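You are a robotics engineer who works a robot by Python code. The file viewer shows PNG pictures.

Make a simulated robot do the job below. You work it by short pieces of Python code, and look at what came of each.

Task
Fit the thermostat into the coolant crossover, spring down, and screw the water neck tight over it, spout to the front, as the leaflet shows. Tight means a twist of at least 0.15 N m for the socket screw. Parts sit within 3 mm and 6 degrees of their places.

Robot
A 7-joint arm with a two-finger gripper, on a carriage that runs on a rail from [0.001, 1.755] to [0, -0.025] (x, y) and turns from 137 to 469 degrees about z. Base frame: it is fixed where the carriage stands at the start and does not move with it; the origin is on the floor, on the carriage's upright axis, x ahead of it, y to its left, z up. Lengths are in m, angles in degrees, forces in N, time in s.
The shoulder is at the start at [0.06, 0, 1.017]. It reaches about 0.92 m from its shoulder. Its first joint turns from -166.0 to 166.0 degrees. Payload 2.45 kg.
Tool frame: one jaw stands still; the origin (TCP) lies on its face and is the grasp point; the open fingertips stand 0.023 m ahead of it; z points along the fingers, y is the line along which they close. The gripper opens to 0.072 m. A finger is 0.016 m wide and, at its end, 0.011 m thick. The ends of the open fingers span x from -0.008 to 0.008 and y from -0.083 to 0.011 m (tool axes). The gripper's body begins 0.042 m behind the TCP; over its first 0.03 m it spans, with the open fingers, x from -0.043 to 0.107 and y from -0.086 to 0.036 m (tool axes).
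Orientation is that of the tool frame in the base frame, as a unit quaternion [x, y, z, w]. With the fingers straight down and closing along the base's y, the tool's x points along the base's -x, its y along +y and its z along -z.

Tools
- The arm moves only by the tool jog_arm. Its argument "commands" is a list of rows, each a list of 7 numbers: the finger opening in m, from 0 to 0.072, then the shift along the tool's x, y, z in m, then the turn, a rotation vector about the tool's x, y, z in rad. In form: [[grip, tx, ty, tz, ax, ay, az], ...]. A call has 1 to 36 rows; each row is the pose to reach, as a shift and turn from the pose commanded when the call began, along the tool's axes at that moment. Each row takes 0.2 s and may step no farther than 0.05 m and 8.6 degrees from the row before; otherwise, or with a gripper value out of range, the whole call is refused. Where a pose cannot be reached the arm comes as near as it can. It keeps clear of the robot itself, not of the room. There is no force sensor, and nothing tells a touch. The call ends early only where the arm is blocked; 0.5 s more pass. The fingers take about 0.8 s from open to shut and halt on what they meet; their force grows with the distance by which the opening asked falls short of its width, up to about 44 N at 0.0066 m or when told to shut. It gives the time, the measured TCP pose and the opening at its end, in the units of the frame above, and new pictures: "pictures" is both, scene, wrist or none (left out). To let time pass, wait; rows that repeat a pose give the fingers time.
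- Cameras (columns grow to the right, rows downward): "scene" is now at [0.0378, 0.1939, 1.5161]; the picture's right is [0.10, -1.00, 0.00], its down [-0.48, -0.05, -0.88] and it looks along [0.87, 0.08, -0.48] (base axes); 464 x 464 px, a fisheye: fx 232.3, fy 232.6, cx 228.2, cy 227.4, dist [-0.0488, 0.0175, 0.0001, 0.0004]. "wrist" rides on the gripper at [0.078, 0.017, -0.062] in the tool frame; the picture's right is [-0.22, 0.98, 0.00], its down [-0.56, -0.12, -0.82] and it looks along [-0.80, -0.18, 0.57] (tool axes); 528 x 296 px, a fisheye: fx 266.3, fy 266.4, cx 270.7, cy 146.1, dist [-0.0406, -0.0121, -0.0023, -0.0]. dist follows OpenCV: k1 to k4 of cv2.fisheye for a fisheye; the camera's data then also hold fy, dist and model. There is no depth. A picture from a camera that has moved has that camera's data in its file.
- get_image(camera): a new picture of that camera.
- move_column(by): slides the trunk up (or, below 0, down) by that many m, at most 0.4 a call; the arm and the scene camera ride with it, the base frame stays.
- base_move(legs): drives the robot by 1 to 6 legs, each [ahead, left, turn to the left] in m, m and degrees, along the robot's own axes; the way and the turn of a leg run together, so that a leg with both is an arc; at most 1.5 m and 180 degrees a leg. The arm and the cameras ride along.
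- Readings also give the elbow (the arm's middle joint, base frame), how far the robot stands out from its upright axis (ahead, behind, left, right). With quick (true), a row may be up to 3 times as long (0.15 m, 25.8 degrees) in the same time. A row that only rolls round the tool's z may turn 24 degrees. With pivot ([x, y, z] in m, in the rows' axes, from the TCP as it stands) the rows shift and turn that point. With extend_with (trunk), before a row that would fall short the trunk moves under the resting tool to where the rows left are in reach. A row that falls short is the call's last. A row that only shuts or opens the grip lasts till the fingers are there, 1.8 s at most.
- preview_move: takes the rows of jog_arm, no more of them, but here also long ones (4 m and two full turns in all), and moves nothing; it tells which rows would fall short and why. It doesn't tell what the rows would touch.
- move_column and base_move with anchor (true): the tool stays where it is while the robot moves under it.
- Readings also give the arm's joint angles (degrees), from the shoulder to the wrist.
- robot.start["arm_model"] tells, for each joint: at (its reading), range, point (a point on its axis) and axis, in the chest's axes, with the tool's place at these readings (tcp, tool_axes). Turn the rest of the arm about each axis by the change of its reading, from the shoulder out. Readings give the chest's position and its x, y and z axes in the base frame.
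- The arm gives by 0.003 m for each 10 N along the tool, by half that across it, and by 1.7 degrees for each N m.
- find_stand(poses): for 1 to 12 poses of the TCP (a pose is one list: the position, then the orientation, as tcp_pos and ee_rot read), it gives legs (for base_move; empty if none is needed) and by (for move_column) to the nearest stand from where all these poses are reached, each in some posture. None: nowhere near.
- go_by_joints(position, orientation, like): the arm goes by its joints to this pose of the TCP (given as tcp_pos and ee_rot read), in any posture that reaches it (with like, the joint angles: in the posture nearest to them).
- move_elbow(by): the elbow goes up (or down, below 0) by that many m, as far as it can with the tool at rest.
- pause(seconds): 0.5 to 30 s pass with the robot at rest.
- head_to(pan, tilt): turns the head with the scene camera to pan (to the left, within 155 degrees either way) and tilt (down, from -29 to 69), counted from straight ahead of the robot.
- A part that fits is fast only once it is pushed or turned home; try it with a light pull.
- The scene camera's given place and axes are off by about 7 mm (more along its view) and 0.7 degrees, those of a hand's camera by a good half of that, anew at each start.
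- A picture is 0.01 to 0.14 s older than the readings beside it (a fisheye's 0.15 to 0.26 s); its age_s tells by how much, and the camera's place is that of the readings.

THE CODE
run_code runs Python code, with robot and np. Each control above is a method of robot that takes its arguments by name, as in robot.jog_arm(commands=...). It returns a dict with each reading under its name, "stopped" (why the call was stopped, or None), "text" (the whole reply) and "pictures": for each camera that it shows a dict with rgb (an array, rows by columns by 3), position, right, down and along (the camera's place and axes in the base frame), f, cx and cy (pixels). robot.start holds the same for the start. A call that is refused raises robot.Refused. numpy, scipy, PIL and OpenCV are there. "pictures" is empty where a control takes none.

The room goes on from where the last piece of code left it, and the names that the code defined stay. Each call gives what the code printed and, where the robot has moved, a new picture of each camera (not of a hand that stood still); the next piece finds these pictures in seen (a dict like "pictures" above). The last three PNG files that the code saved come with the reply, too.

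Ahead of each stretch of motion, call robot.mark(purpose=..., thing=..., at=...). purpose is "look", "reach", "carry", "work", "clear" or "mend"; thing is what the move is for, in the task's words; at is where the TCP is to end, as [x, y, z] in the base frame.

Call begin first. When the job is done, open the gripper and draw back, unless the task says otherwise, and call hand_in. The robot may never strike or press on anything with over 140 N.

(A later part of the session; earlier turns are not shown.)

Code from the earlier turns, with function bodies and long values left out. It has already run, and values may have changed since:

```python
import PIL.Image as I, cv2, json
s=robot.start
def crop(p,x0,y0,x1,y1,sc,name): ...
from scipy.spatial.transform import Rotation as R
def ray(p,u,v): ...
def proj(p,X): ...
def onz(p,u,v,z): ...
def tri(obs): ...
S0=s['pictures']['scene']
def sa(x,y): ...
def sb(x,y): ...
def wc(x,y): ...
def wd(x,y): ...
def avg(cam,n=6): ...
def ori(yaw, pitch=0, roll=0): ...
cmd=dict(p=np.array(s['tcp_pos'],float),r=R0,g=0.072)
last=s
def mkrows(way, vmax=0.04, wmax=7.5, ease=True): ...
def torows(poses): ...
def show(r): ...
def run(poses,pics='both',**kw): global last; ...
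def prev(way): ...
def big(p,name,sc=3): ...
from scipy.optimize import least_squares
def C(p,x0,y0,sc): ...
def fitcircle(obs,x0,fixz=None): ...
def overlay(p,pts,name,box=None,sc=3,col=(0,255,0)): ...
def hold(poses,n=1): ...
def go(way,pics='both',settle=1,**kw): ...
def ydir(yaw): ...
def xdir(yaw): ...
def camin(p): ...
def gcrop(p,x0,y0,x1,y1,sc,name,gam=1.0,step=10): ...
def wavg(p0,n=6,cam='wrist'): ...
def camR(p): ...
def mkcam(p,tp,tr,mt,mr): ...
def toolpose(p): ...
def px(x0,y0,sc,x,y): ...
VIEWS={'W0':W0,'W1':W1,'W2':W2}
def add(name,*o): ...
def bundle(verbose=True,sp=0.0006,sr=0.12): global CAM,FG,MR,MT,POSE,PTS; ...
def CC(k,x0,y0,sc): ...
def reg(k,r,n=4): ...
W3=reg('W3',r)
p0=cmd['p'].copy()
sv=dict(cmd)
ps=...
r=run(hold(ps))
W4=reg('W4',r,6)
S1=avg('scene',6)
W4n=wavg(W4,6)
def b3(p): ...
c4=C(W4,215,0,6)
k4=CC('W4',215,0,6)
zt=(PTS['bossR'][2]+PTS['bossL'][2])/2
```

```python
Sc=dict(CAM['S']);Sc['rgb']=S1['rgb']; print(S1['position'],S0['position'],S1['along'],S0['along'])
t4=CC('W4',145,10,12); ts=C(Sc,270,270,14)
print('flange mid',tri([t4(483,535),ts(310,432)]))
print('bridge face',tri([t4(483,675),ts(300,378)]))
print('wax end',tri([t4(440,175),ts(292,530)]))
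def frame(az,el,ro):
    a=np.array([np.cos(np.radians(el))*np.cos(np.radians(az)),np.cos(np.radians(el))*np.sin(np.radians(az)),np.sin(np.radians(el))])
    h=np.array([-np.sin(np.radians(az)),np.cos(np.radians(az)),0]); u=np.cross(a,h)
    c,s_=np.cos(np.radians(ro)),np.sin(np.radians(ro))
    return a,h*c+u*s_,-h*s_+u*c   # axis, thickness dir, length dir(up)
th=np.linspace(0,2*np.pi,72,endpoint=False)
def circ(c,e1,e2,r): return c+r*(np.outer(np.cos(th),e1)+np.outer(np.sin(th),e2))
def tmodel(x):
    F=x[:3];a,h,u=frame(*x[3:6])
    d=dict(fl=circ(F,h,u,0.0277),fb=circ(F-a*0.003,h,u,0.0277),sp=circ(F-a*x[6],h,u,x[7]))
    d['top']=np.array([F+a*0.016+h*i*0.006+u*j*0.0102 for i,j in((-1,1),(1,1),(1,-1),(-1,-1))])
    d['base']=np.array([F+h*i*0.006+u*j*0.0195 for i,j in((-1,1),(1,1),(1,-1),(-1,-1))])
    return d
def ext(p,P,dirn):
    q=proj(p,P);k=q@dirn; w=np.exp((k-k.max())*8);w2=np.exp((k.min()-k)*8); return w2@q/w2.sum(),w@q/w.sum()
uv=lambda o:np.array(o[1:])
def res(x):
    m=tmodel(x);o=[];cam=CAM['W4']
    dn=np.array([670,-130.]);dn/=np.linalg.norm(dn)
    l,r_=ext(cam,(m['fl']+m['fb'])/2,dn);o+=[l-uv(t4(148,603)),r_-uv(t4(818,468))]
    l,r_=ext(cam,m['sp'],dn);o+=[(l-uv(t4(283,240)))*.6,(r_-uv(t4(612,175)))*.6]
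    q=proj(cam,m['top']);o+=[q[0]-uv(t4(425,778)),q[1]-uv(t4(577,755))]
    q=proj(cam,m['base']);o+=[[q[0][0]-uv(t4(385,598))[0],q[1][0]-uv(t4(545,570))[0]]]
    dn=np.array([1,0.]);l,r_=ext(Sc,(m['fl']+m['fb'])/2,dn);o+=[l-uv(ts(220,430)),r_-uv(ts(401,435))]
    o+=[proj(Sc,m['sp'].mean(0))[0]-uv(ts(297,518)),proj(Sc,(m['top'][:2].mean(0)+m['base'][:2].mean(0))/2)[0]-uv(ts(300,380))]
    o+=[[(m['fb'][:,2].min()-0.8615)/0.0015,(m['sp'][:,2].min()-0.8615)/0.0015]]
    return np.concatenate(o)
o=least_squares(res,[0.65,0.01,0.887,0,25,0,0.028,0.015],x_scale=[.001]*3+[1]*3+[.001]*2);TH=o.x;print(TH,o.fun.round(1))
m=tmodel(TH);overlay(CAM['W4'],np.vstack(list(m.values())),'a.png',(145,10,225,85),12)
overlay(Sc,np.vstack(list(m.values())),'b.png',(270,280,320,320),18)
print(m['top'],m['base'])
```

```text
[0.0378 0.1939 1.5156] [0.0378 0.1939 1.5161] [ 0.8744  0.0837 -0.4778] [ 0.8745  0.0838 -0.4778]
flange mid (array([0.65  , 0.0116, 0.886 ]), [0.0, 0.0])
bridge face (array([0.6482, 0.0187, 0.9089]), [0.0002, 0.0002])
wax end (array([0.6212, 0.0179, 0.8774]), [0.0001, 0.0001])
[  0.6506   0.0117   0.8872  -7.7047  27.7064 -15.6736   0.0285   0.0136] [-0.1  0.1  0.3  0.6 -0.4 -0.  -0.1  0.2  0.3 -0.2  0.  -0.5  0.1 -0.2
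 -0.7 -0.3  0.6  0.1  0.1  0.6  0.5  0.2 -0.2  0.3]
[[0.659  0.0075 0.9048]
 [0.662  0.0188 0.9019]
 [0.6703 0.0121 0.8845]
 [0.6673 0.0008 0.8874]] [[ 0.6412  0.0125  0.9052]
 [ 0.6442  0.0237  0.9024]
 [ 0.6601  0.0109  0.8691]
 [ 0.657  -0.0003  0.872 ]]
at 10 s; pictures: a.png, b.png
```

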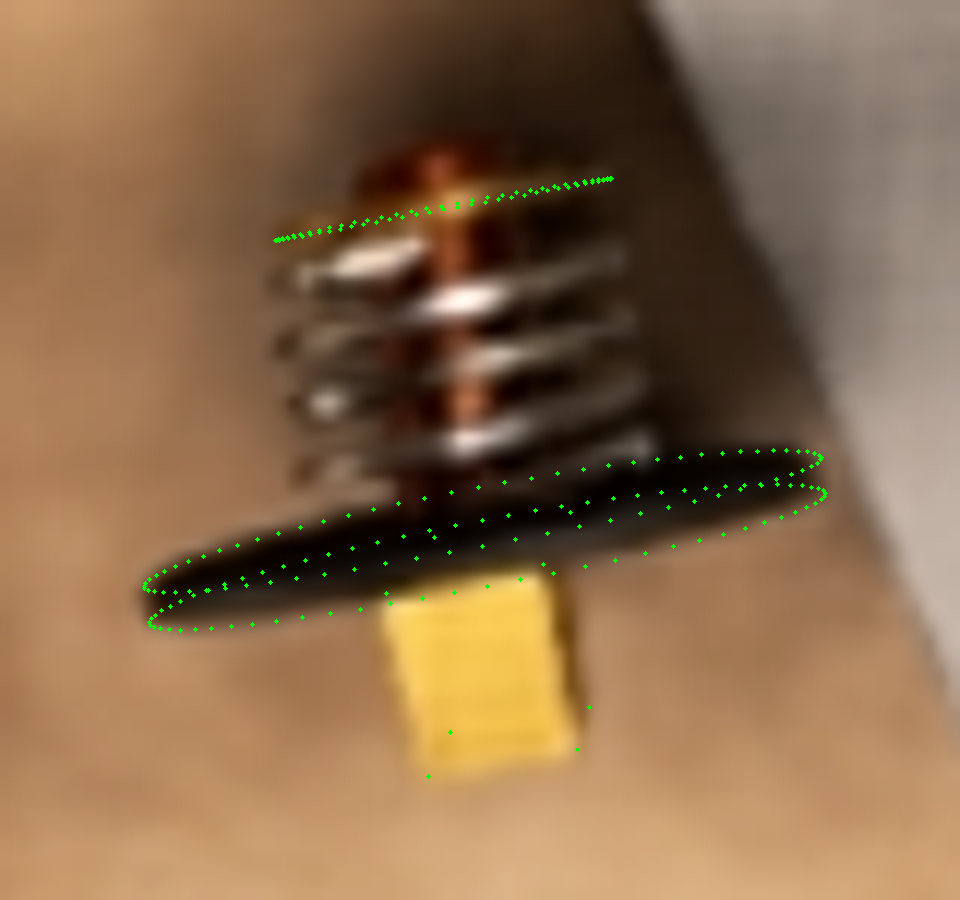

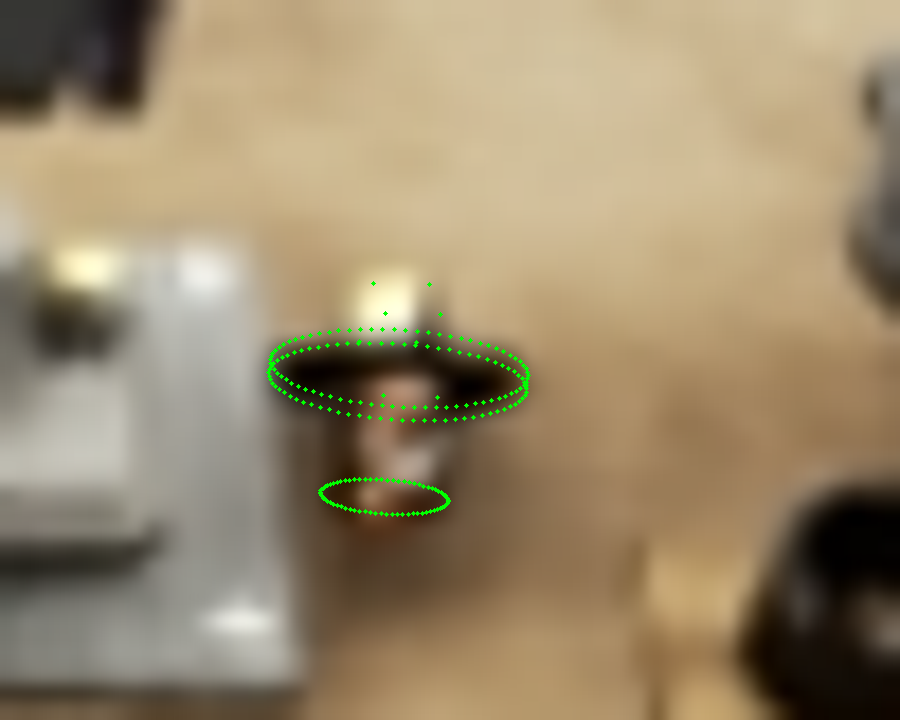

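```python
AM=s['arm_model']
def fk(J,chest=(0.0004,-0.0003,1.0179)):
    Rm=R.identity();t=np.zeros(3);pts=[]
    for i in range(7):
        p=np.array(AM['point'][i]);ax=np.array(AM['axis'][i]);ax=ax/np.linalg.norm(ax)
        pts.append(Rm.apply(p)+t+chest)
        Ri=R.from_rotvec(ax*np.radians(J[i]-AM['at'][i]))
        t=t+Rm.apply(p-Ri.apply(p));Rm=Rm*Ri
    return Rm.apply(AM['tcp'])+t+chest,Rm*R.from_matrix(np.array(AM['tool_axes']).T),np.array(pts)
print(fk(last['joint angles'])[0],last['tcp_pos'],last['chest position'])
def ik(p,r,J0):
    def f(J):
        a,b,_=fk(J);return np.r_[(a-p)*1000,np.degrees((b*r.inv()).as_rotvec())*5,(J-J0)*0.003]
    o=least_squares(f,np.array(J0,float),bounds=np.array(AM['range']).T);return o.x,np.abs(o.fun[:6]).max()
def tgrasp(x,gam,hh=0.0065,du=0.0):
    F=x[:3];a,h,u=frame(*x[3:6]);g=np.radians(gam)
    z=-a*np.cos(g)-u*np.sin(g);xx=np.cross(h,z)
    Rt=R.from_matrix(np.array([xx,h,z]).T)
    tip=F+a*hh+u*du
    return tip-z*0.023+h*0.006,Rt
for gam in (20,30,40):
    p,rt=tgrasp(TH,gam,du=-0.002);J,e=ik(p,rt,last['joint angles']);print(gam,p,rt.as_matrix().T,J.round(0),e,fk(J)[2][3:])
    pp=ori(0,gam);print('place z',pp.apply([0,0,1]))
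    prev([(p-rt.apply([0,0,0.035]),rt,0.026),(p,rt,0.026),(p+[0,0,0.1],rt,0.026),([0.625,0.17,1.01],ori(0,-gam),0.026),([0.625,0.17,0.958],ori(0,-gam),0.026)])
```

```text
[0.6044 0.105  1.0302] [0.6036, 0.1056, 1.0287] [0.0004, -0.0003, 1.0175]
20 [0.6744 0.0159 0.9038] [[-0.6829  0.3486  0.642 ]
 [ 0.2536  0.9373 -0.2392]
 [-0.6851 -0.0006 -0.7284]] [ -1.  76.   1.  28. -74. 164. -52.] 8.658284262599182 [[0.4635 0.0076 1.0783]
 [0.5734 0.0098 1.0905]
 [0.7873 0.0157 1.0375]
 [0.7404 0.0157 0.9855]]
place z [-0.342   0.     -0.9397]
would fall short: row 1, 2, 3, 4 (row 1: joint 6 at its end (1 is at the shoulder); short by 0.031 m and 9.0 degrees; another posture of the arm reaches the last pose; with extend_with the robot looks for a place from which the rows are in reach)
30 [0.6715 0.0173 0.9061] [[-0.7915  0.3432  0.5057]
 [ 0.2536  0.9373 -0.2392]
 [-0.5561 -0.0611 -0.8289]] [ -2.  69.   1.  39. -52. 133. -27.] 0.0009352268830475907 [[0.4535 0.0147 1.1249]
 [0.564  0.0192 1.1277]
 [0.7724 0.0284 1.0567]
 [0.7335 0.0241 0.9986]]
place z [-0.5    0.    -0.866]
would fall short: row 1 (row 1: joint 6 at its end (1 is at the shoulder); short by 0.004 m and 1.0 degrees; another posture of the arm reaches the last pose; with extend_with the robot looks for a place from which the rows are in reach)
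40 [0.6681 0.0187 0.9079] [[-0.876   0.3274  0.3541]
 [ 0.2536  0.9373 -0.2392]
 [-0.4102 -0.1197 -0.9041]] [ -3.  61.   2.  54. -42. 108. -11.] 0.0003213617423281079 [[0.4348 0.0176 1.1783]
 [0.5447 0.0248 1.1677]
 [0.7426 0.0404 1.072 ]
 [0.7139 0.032  1.0088]]
place z [-0.6428  0.     -0.766 ]
every row is in reach
at 10 s; pictures: scene, wrist
```

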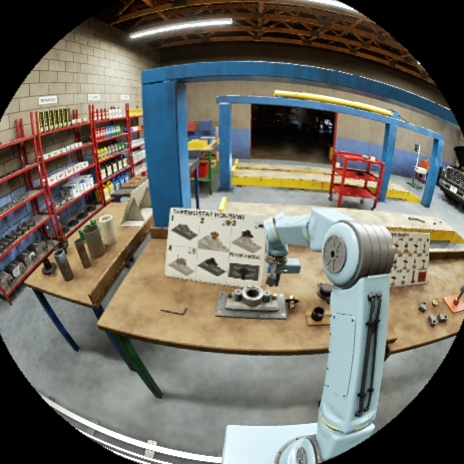

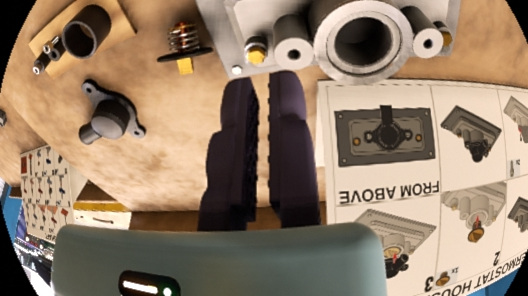

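```python
GAM=40
pg,rg=tgrasp(TH,GAM,0.007,-0.003)
robot.mark(purpose="mend",thing="thermostat",at=list(pg))
pre=pg+rg.apply([0,0.005,-0.032])
mid=R.from_rotvec((rg*cmd['r'].inv()).as_rotvec()*0.55)*cmd['r']
r=go([(np.array([0.655,0.04,0.995]),mid,0.026),(pre,rg,0.026)],vmax=0.03)
W5=reg('W5',r,6);big(W5,'a.png')
m=tmodel(TH);overlay(CAM['W5'],np.vstack(list(m.values())),'b.png',(170,0,320,130),7)
gcrop(W5,170,0,320,130,7,'c.png',0.8)
```

```text
t 12.0 tcp [0.682, 0.0272, 0.9366] ypr [-20.39  20.75 -14.68] w 0.0257 J [-3.6, 62.7, 0.9, 46.2, -45.5, 117.9, -17.1] stopped None | err mm [-1.3  0.4  1.6]
at 12 s; pictures: scene, wrist, a.png, b.png, c.png
```

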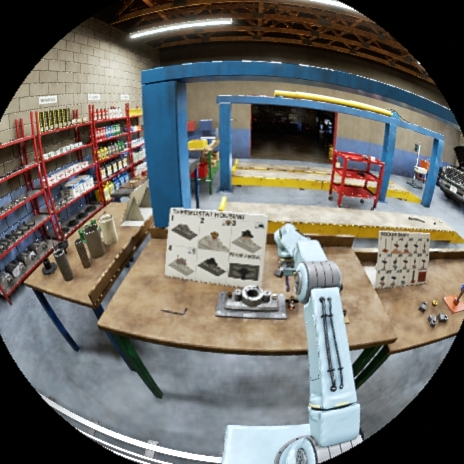

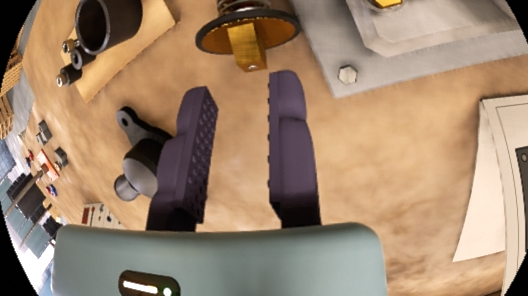

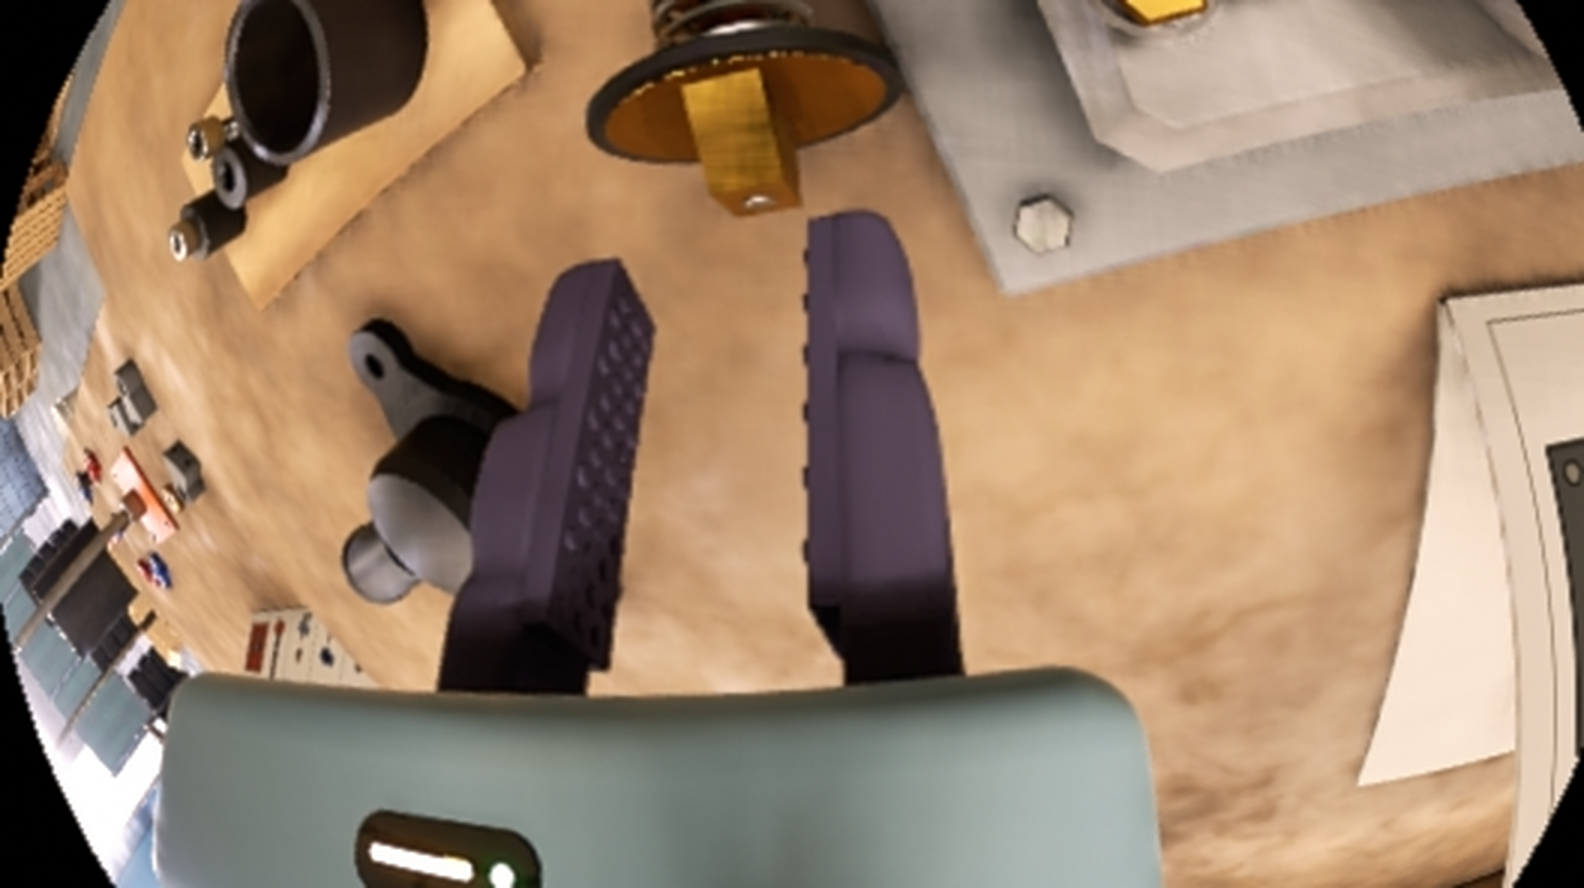

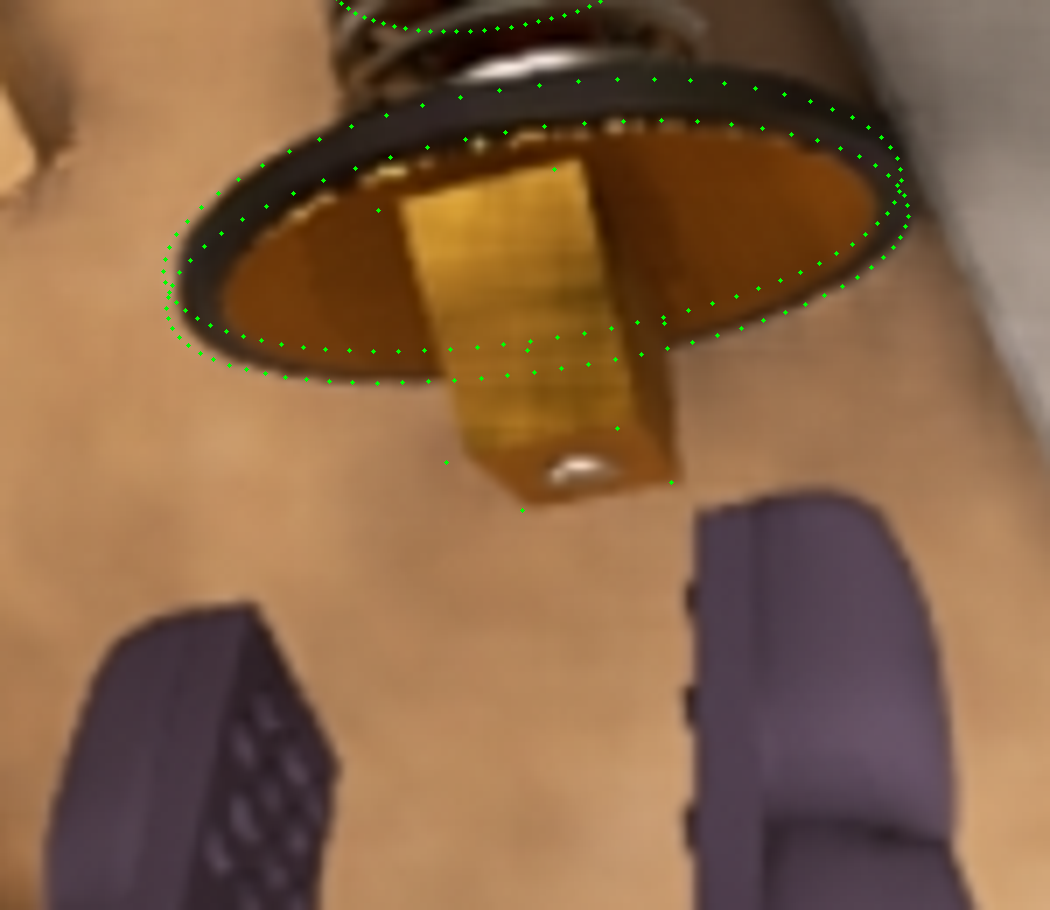

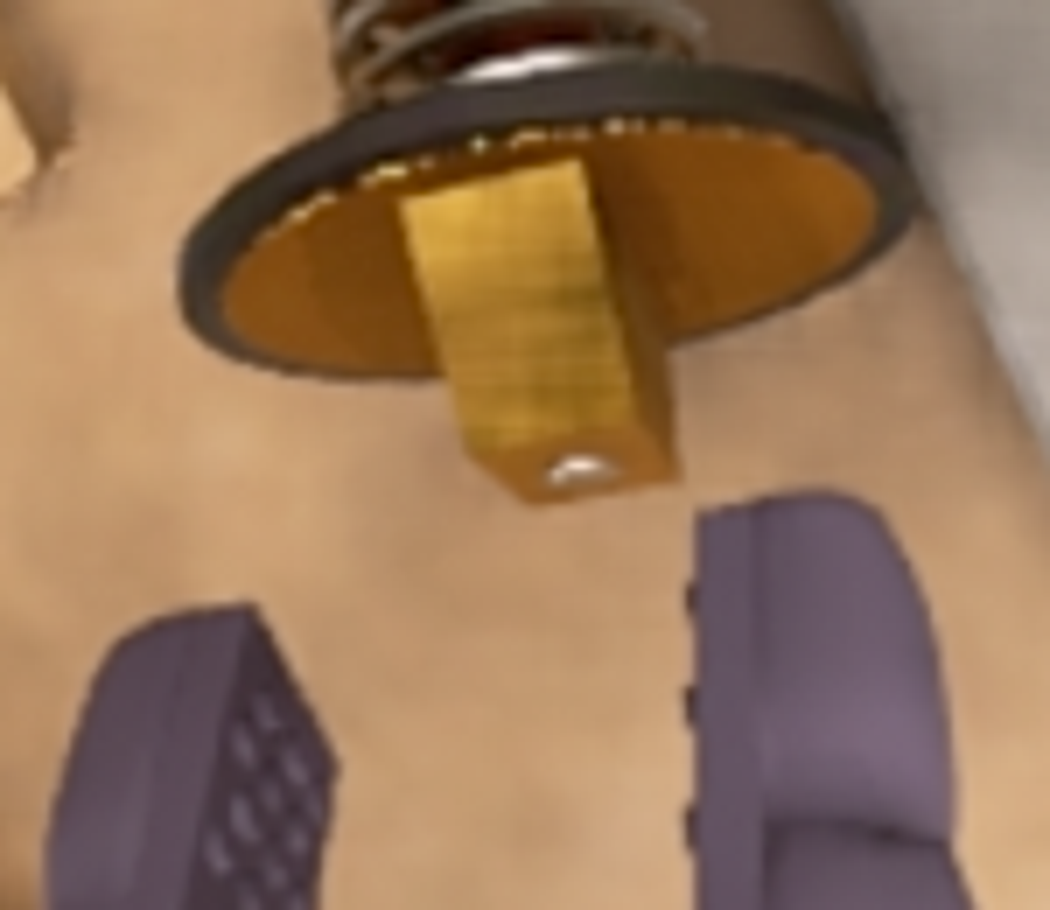

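```python
add('bolt2',b3(W5)(1043,226));add('nh1',b3(W5)(373,364));add('scrA',b3(W5)(178,242));add('scrB',b3(W5)(196,141));add('slvB',b3(W5)(229,180))
bundle(False)
t4=CC('W4',145,10,12);t5=CC('W5',170,0,7)
def planepts(obs,F,a):
    out=[]
    for p,u,v in obs:
        o,d=ray(p,u,v);out.append(o+d*((F-o)@a)/(d@a))
    return np.array(out)
def cdist(p,P,q):
    # signed-less pixel distance from q to the closed polyline P
    A=proj(p,P);B=np.roll(A,-1,0);D=B-A;t=np.clip(((q-A)*D).sum(1)/(D*D).sum(1),0,1);E=q-(A+D*t[:,None]);i=np.argmin((E*E).sum(1))
    return (D[i,0]*E[i,1]-D[i,1]*E[i,0])/np.linalg.norm(D[i])
def res5(x):
    m=tmodel(x);cam=CAM['W5'];a,h,u=frame(*x[3:6]);o=[res(x)*0.7]
    q=proj(cam,m['top']);o+=[q[0]-uv(t5(468,455)),q[1]-uv(t5(640,422)),q[2]-uv(t5(684,480)),q[3]-uv(t5(528,508))]
    q=proj(cam,m['base']);o+=[q[0]-uv(t5(402,203)),q[1]-uv(t5(580,157))]
    inner=circ(x[:3],h,u,0.0248)
    o+=[[cdist(cam,inner,uv(t5(*q))) for q in [(220,298),(300,215),(480,143),(650,125),(800,147),(876,210),(780,298),(350,367)]]]
    return np.concatenate(o)
o=least_squares(res5,TH,x_scale=[.001]*3+[1]*3+[.001]*2);TH=o.x;print(TH,o.fun.round(1))
pg,rg=tgrasp(TH,GAM,0.007,-0.003)
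off=POSE['W5'][0]-cmd['p'];print('pose-cmd',off, 'grasp in tool',POSE['W5'][1].inv().apply(pg-POSE['W5'][0]))
```

```text
mount [ 0.0751  0.0163 -0.0606] [-2.34  1.2   1.42 -0.39  0.37  0.03] sd [0.58 0.3  0.6  0.16 0.14 0.11] fg [ 7.5994  1.3745 22.9363] scene [ 2.07  0.04  0.15  0.21 -0.03 -0.1 ] cost 38.029018213284516
W0 [ 0.29  0.04 -0.12 -0.   -0.02 -0.05] pose-cmd [-0.1  0.1 -0.5] [-0.06 -0.03 -0.04]
W1 [-0.48 -0.59 -0.14  0.04  0.06 -0.1 ] pose-cmd [-0.2 -1.6  1.3] [ 0.16 -0.13  0.03]
W2 [-0.39  1.29 -0.14  0.01  0.04  0.15] pose-cmd [ 0.3 -0.7  0.2] [-0.12  0.06 -0.16]
W3 [-0.04 -0.37  0.29 -0.03 -0.08 -0.08] pose-cmd [ 0.1 -1.2 -0.4] [-0.23 -0.13 -0.11]
W4 [ 0.36  0.2   0.42 -0.04 -0.02  0.09] pose-cmd [-0.7  0.3 -0.7] [-0.33  0.04  0.14]
W5 [ 0.22 -0.25 -0.29  0.   -0.02  0.04] pose-cmd [-1.2  0.7  1. ] [ 0.15 -0.09  0.03]
[  0.651    0.0122   0.8865  -6.4131  27.9268 -18.2516   0.0283   0.0134] [ 0.5  0.2  0.6 -0.1 -0.1  0.1 -0.1  0.1  1.1 -0.4  0.9 -0.9  1.1  0.9
 -0.6 -0.1  0.3  0.1  0.1  0.4  0.1  0.2 -0.4 -0.  -0.4 -0.1 -0.3 -0.4
 -0.5 -0.2  0.4 -0.1 -0.5 -0.4 -0.4  0.3 -0.4 -0.2  0.7  0.5 -0.2 -0.3
 -0.2 -0.6]
pose-cmd [-0.0012  0.0007  0.001 ] grasp in tool [-0.0018 -0.0037  0.033 ]
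at 12 s; pictures: none, as the robot has not moved
```

```python
pc=pg-off*0.7
robot.mark(purpose="mend",thing="thermostat",at=list(pc))
ps=mkrows([(pc+rg.apply([0,0.0035,-0.016]),rg,0.022),(pc+rg.apply([0,0.0025,0]),rg,0.022)],vmax=0.012)
ps+=[(pc+rg.apply([0,0.001,0]),rg,0.015),(pc,rg,0.0),(pc,rg,0.0),(pc,rg,0.0)]
ps+=[(pc+[0,-0.001,0.004],rg,0),(pc+[0,-0.002,0.014],rg,0),(pc+[0,-0.002,0.025],rg,0)]
r=run(hold(ps))
W6=reg('W6',r,6);big(W6,'a.png')
gcrop(W6,170,0,340,150,6,'c.png',0.8)
```

```text
t 14.7 tcp [0.6687, 0.0168, 0.9312] ypr [-21.23  20.03 -17.07] w 0.011 J [-3.7, 60.2, 0.3, 52.6, -44.5, 112.7, -13.4] stopped None | err mm [-1.4 -0.3  0.6]
at 15 s; pictures: scene, wrist, a.png, c.png
```

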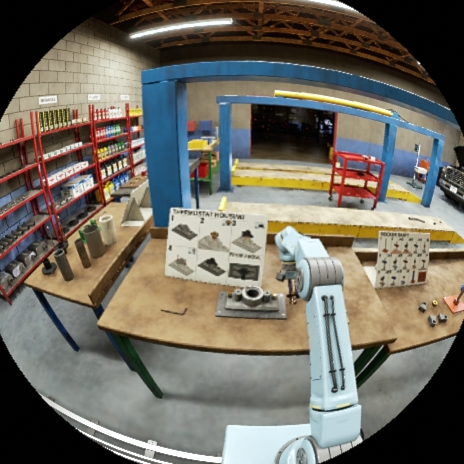

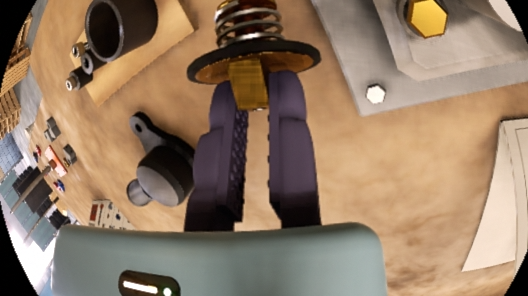

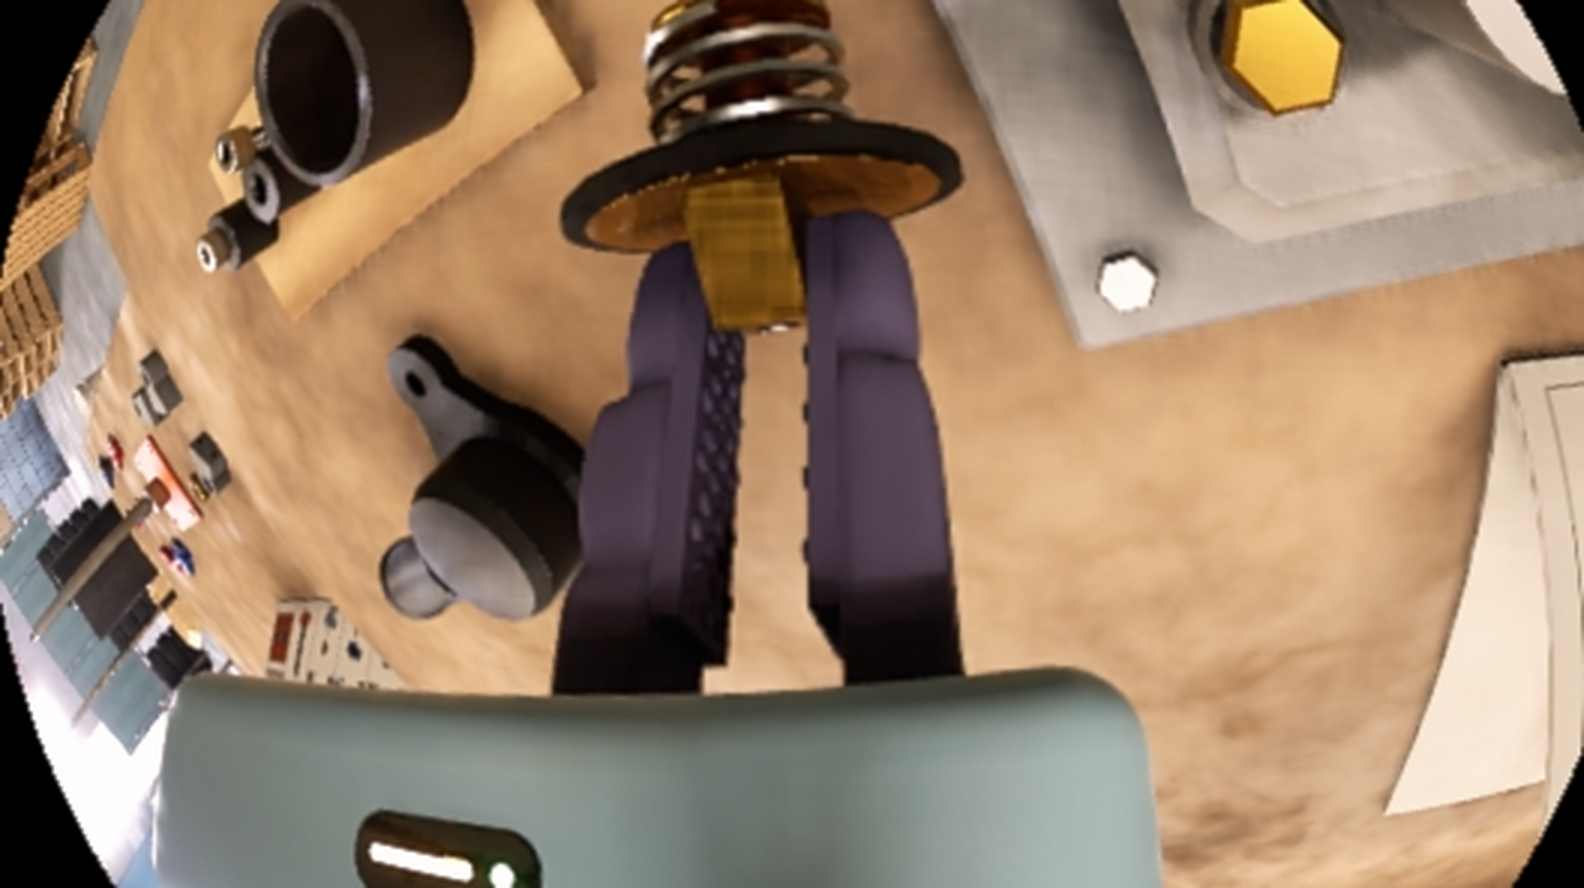

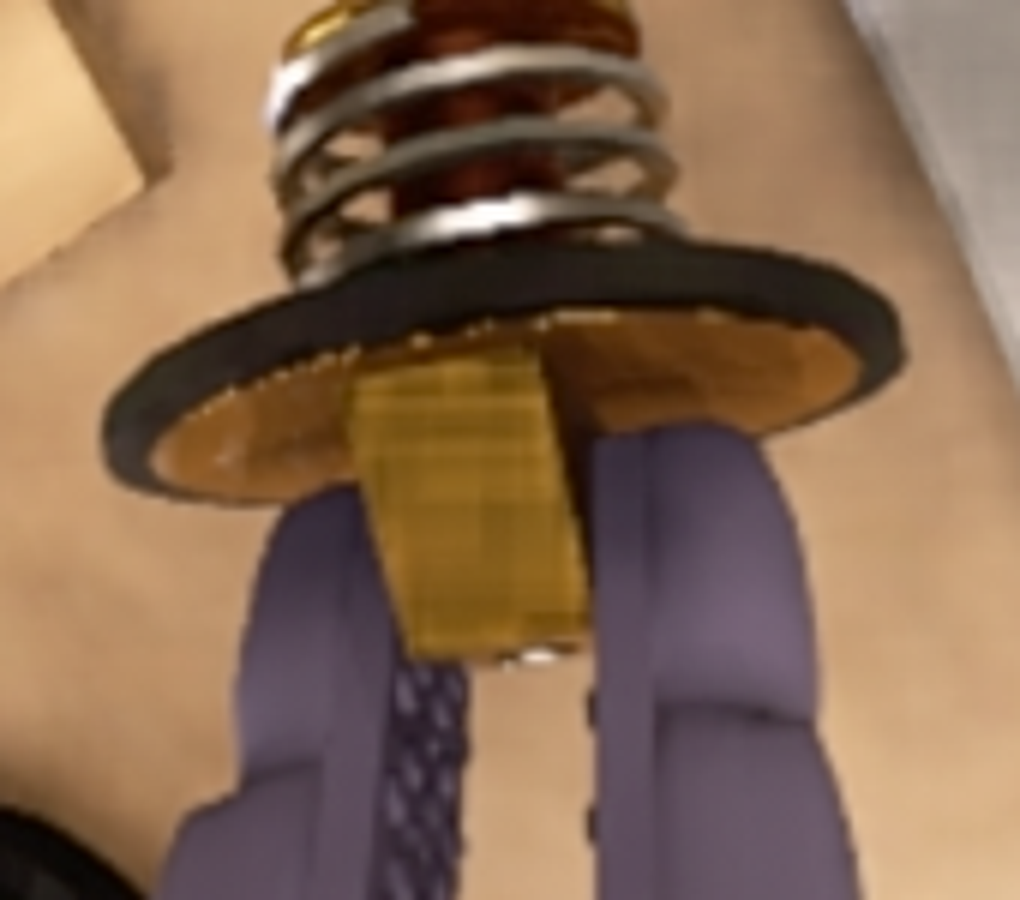

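```python
def toolcam(p): return mkcam(p,np.zeros(3),R.identity(),MT,MR)
def tmod2(F,Rt):
    u,h,a=Rt.as_matrix().T
    d=dict(inner=circ(F,h,u,0.0248),fl=circ(F,h,u,0.0277),fb=circ(F-a*0.003,h,u,0.0277),sp=circ(F-a*0.0283,h,u,0.0134))
    d['top']=np.array([F+a*0.016+h*i*0.006+u*j*0.0102 for i,j in((-1,1),(1,1),(1,-1),(-1,-1))])
    d['base']=np.array([F+h*i*0.006+u*j*0.0195 for i,j in((-1,1),(1,1),(1,-1),(-1,-1))])
    return d
a,h,u=frame(*TH[3:6]); print(np.cross(u,h)@a)
# thermostat frame: columns (u*sgn,h,a)
Rw=R.from_matrix(np.array([np.cross(h,a),h,a]).T)
F0=rg.inv().apply(TH[:3]-pg);Rt0=rg.inv()*Rw;print(F0,Rt0.as_matrix().T)
tc=toolcam(W6);t6=C(tc,170,0,6)
def res6(x):
    F=F0+x[:3]*1e-3;Rt=R.from_rotvec(np.radians(x[3:]))*Rt0;m=tmod2(F,Rt)
    q=proj(tc,m['top'])[[3,2]];b=proj(tc,m['base'])[[3,2]]
    o=[q[0]-uv(t6(413,657)),q[1]-uv(t6(590,630)),b[0]-uv(t6(347,377)),b[1]-uv(t6(537,343))]
    o+=[[cdist(tc,m['inner'],uv(t6(*q))) for q in [(150,455),(200,408),(320,358),(580,315),(700,312),(820,330),(862,365),(810,412),(250,497),(185,488)]]]
    o+=[[cdist(tc,m['fl'],uv(t6(*q))) for q in [(110,465),(170,497),(260,506),(790,428),(880,390)]]]
    o+=[[(F[1]+0.0058)/0.0005,x[3]/1.0,x[5]/1.0]]
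    return np.concatenate(o)
o=least_squares(res6,np.zeros(6));print(o.x,o.fun.round(1))
FT=F0+o.x[:3]*1e-3;RT=R.from_rotvec(np.radians(o.x[3:]))*Rt0;print(FT,RT.as_matrix().T)
overlay(tc,np.vstack(list(tmod2(FT,RT).values())),'a.png',(170,0,340,150),6)
SEAT=(PTS['bossR']+PTS['bossL'])/2;print(SEAT)
def tpose(F,yaw=0):
    Rw=R.from_euler('z',yaw,degrees=True); r=Rw*RT.inv(); return np.array(F)-r.apply(FT),r
for z in (0.99,0.936):
    p,r_=tpose([SEAT[0],SEAT[1],z]);J,e=ik(p,r_,last['joint angles']);print(p,r_.as_matrix().T,J.round(),e,fk(J)[2][3:],p+r_.apply([0.107,0,-0.042]))
```

```text
-0.9999999999999999
[ 0.0068 -0.006   0.0264] [[-0.766   0.      0.6428]
 [ 0.      1.     -0.    ]
 [-0.6428  0.     -0.766 ]]
[ 0.9341  0.8344  0.4117  0.2013 -0.5214  0.7464] [-0.1 -1.   1.3 -1.3 -1.6  0.4 -0.2 -0.4 -0.1  0.  -0.5 -0.2 -0.5 -0.6
 -0.3 -0.  -0.  -0.2  0.2  0.3  0.1  0.5  0.1  1.3  0.2  0.7]
[ 0.0077 -0.0052  0.0268] [[-0.7718 -0.0123  0.6358]
 [-0.013   0.9999  0.0035]
 [-0.6358 -0.0056 -0.7719]]
[0.6387 0.1657 0.9369]
[0.6276 0.1709 1.0156] [[-0.7718 -0.013  -0.6358]
 [-0.0123  0.9999 -0.0056]
 [ 0.6358  0.0035 -0.7719]] [-37.  30. -22. 107. -19.  10.  34.] 0.0006119562774387468 [[0.255  0.1279 1.3524]
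 [0.3537 0.1503 1.3077]
 [0.5121 0.1703 1.1558]
 [0.5566 0.1705 1.1017]] [0.5183 0.1693 0.98  ]
[0.6276 0.1709 0.9616] [[-0.7718 -0.013  -0.6358]
 [-0.0123  0.9999 -0.0056]
 [ 0.6358  0.0035 -0.7719]] [  20.   51.   62.  109. -120.   60.   81.] 0.0005126049212499233 [[ 0.3774 -0.0806  1.2614]
 [ 0.4434 -0.0006  1.2228]
 [ 0.5121  0.1703  1.1018]
 [ 0.5566  0.1705  1.0477]] [0.5183 0.1693 0.926 ]
at 15 s; pictures: a.png
```

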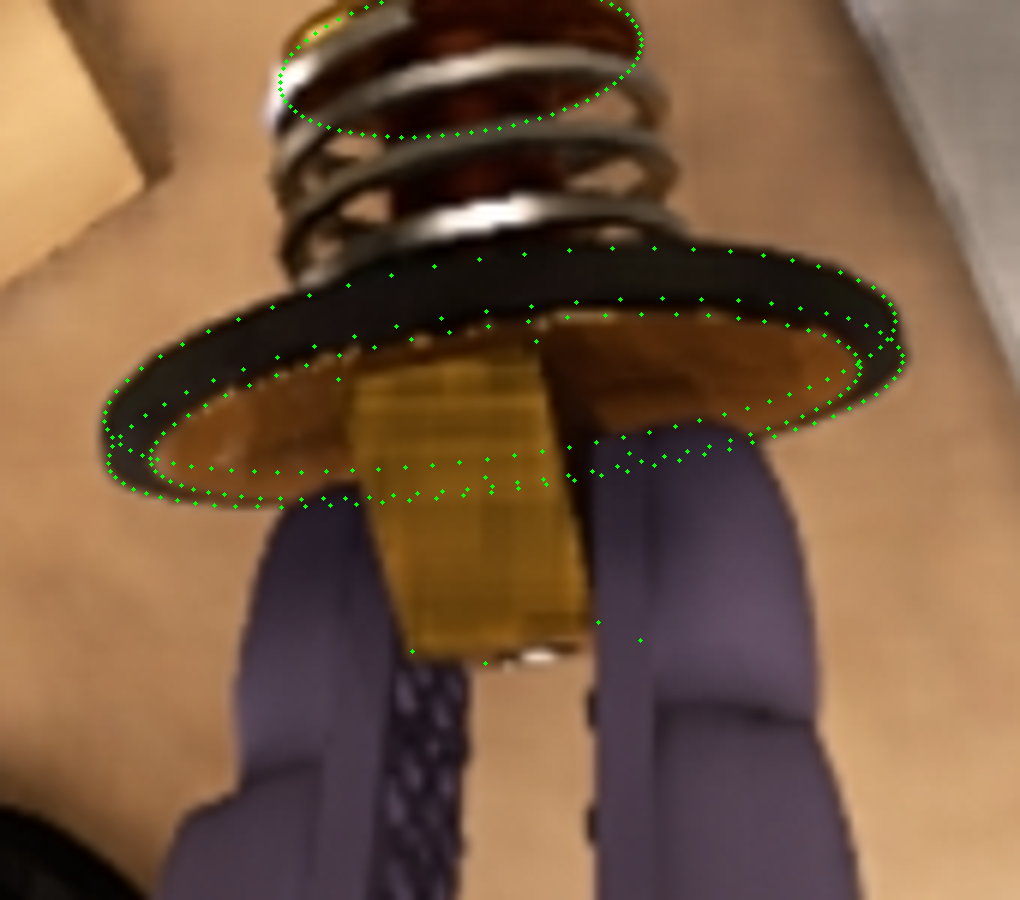

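```python
def slerp(a,b,f): return R.from_rotvec((b*a.inv()).as_rotvec()*f)*a
pS,rS=tpose([SEAT[0],SEAT[1],0.937])
robot.mark(purpose="carry",thing="thermostat",at=list(pS))
r_=cmd['r']
way=[(np.array([0.655,0.022,0.985]),slerp(r_,rS,0.35),0),(np.array([0.635,0.07,1.015]),slerp(r_,rS,0.7),0),(pS+[0,-0.02,0.056],rS,0),(pS+[0,0,0.047],rS,0)]
ps=mkrows(way,vmax=0.025,wmax=6)
ps+=[(pS+[0,0,z],rS,0) for z in (0.038,0.027,0.017,0.011)]
print(len(ps),robot.preview_move(commands=torows(ps))['text'])
```

```text
18 every row is in reach
at 15 s; pictures: scene, wrist
```

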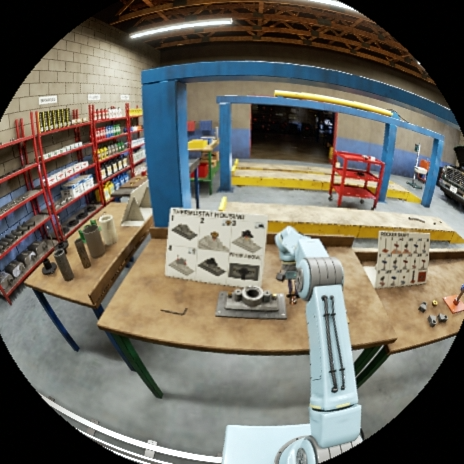

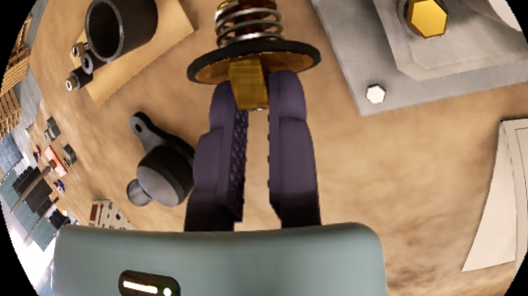

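```python
r=run(ps[:-4])
if r['width']>0.009 and not r['stopped'] and np.linalg.norm(np.array(r['tcp_pos'])-cmd['p'])<0.004:
    r=run(hold(ps[-4:]))
W7=reg('W7',r,6);big(W7,'a.png')
gcrop(W7,100,0,420,130,4,'c.png',0.8)
```

```text
t 18.0 tcp [0.627, 0.1709, 1.0094] ypr [  0.94 -39.4   -0.58] w 0.011 J [-31.9, 29.4, -15.0, 106.9, -42.1, 11.0, 54.7] stopped None | err mm [-0.6  0.  -0.2]
t 19.2 tcp [0.6263, 0.1709, 0.9744] ypr [  0.71 -39.26  -0.62] w 0.011 J [-36.6, 33.6, -21.7, 108.7, -40.8, 3.9, 59.7] stopped None | err mm [-1.3  0.   0.8]
at 19 s; pictures: scene, wrist, a.png, c.png
```

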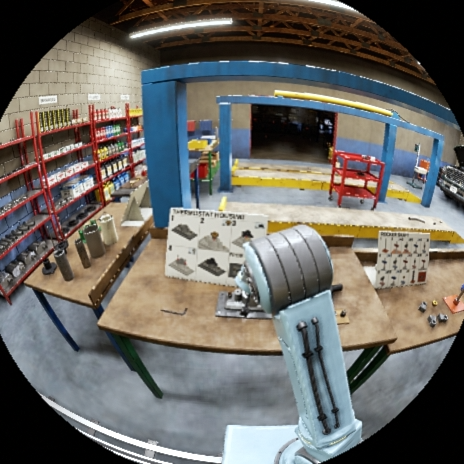

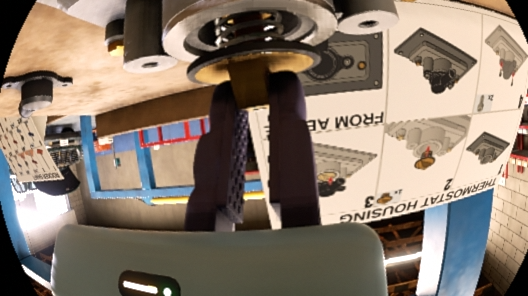

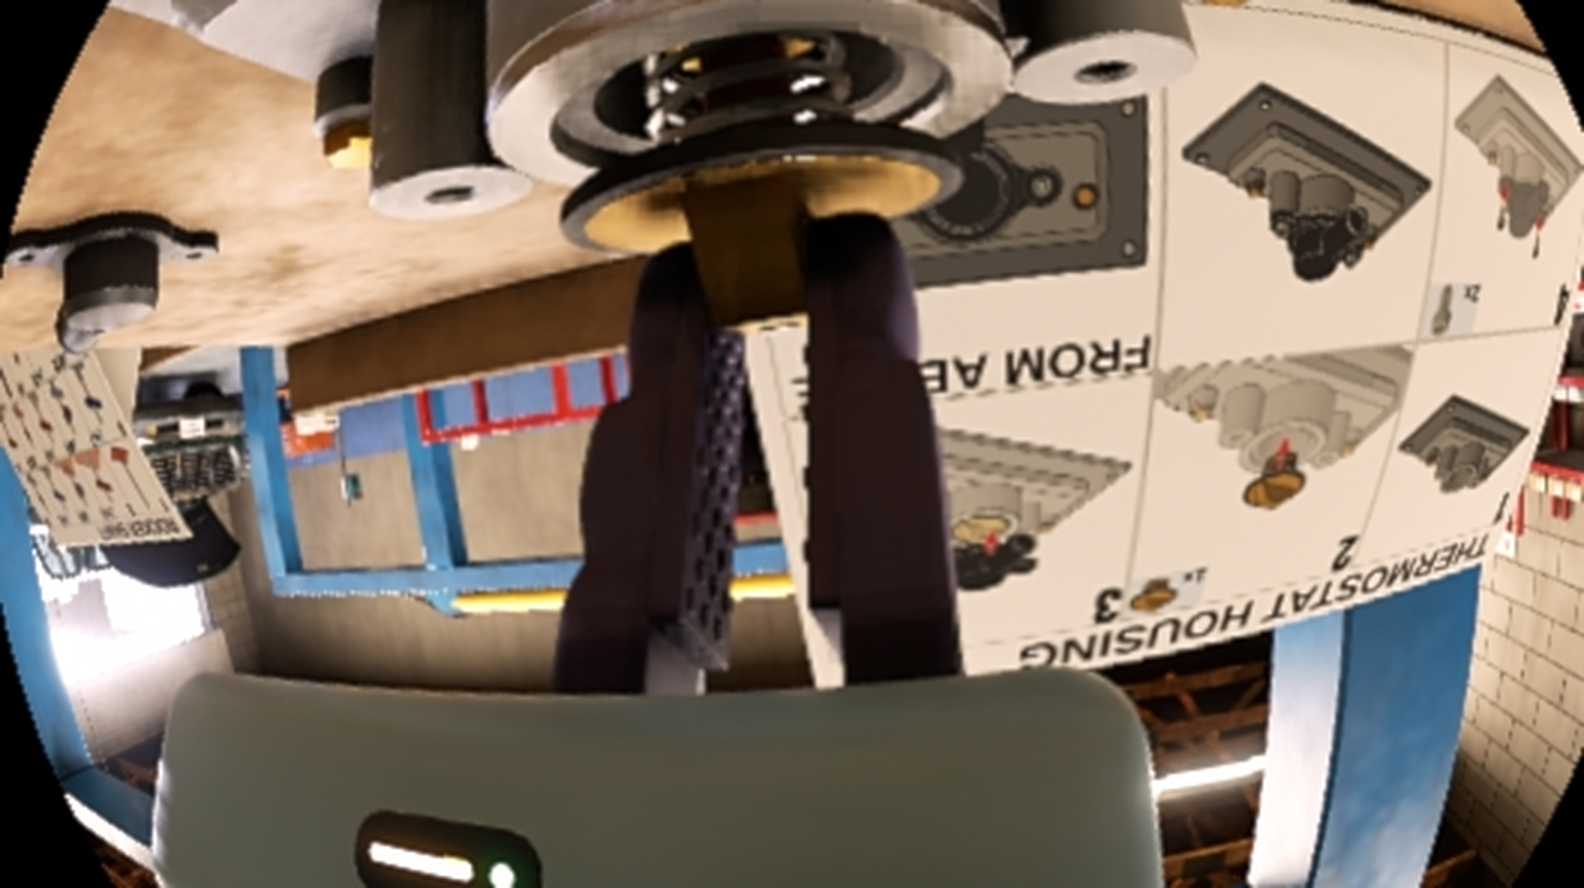

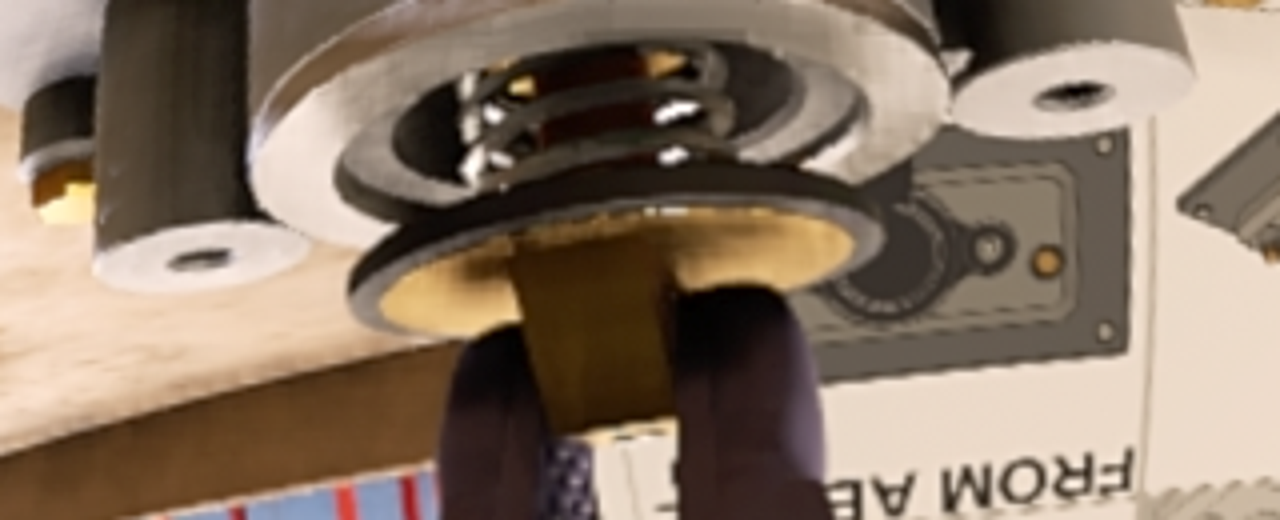

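```python
c7=C(W7,100,0,4)
add('bossR',c7(199,261));add('bossL',c7(1074,96))
add('bolt2',b3(W6)(1127,281));add('nh1',b3(W6)(416,383));add('scrA',b3(W6)(207,254));add('scrB',b3(W6)(226,154));add('slvB',b3(W6)(260,190))
bundle(False);print(PTS['bossR'],PTS['bossL'])
SEAT=(PTS['bossR']+PTS['bossL'])/2
tp,tr=POSE['W7'];Fw=tp+tr.apply(FT);print('flange',Fw,'seat',SEAT,'axis',(tr*RT).apply([0,0,1]))
ex,ey=np.eye(3)[:2]
m=tmod2(Fw,tr*RT)
overlay(CAM['W7'],np.vstack([m['inner'],m['fl'],circ(SEAT,ex,ey,0.0287),circ(SEAT,ex,ey,0.0375),circ(PTS['bossR'],ex,ey,0.0135)[::2],circ(PTS['bossL'],ex,ey,0.0135)[::2]]),'a.png',(110,0,410,100),5)
gcrop(W7,385,15,528,200,6,None).rotate(180).save('b.png')
gcrop(W4,455,190,505,250,14,None).rotate(180).save('c.png')
```

```text
mount [ 0.0745  0.0162 -0.0601] [-2.94  1.05  1.92 -0.33  0.32 -0.02] sd [0.51 0.29 0.52 0.16 0.12 0.1 ] fg [ 7.5461  1.2272 22.9614] scene [ 1.82  0.2   0.17  0.15 -0.03 -0.19] cost 44.25223983578043
W0 [ 0.38  0.19 -0.14 -0.03 -0.02 -0.03] pose-cmd [ 0.   0.2 -0.5] [-0.08 -0.03 -0.02]
W1 [-0.73 -0.85 -0.17  0.03  0.09 -0.08] pose-cmd [-0.5 -1.8  1.2] [ 0.14 -0.1   0.05]
W2 [-0.49  1.12 -0.02 -0.01  0.05  0.18] pose-cmd [ 0.2 -0.8  0.3] [-0.14  0.06 -0.14]
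W3 [-0.14 -0.47  0.48 -0.05 -0.07 -0.08] pose-cmd [-0.  -1.3 -0.2] [-0.24 -0.12 -0.1 ]
W4 [ 0.02  0.04  0.15 -0.08  0.03  0.08] pose-cmd [-1.   0.1 -1. ] [-0.37  0.08  0.13]
W5 [-0.05 -0.26 -0.25 -0.01 -0.    0.04] pose-cmd [-1.4  0.7  1. ] [ 0.14 -0.07  0.03]
W6 [ 0.75 -0.03 -0.7   0.09 -0.09 -0.03] pose-cmd [-0.5  0.2  0.2] [ 0.14 -0.04 -0.12]
W7 [ 0.24  0.38  0.67  0.01 -0.01  0.01] pose-cmd [-0.6  0.5  1.5] [-0.14  0.18 -0.29]
[0.6396 0.1136 0.935 ] [0.6393 0.2174 0.9346]
flange [0.638  0.1661 0.9494] seat [0.6395 0.1655 0.9348] axis [0.0032 0.0025 1.    ]
at 19 s; pictures: a.png, b.png, c.png
```

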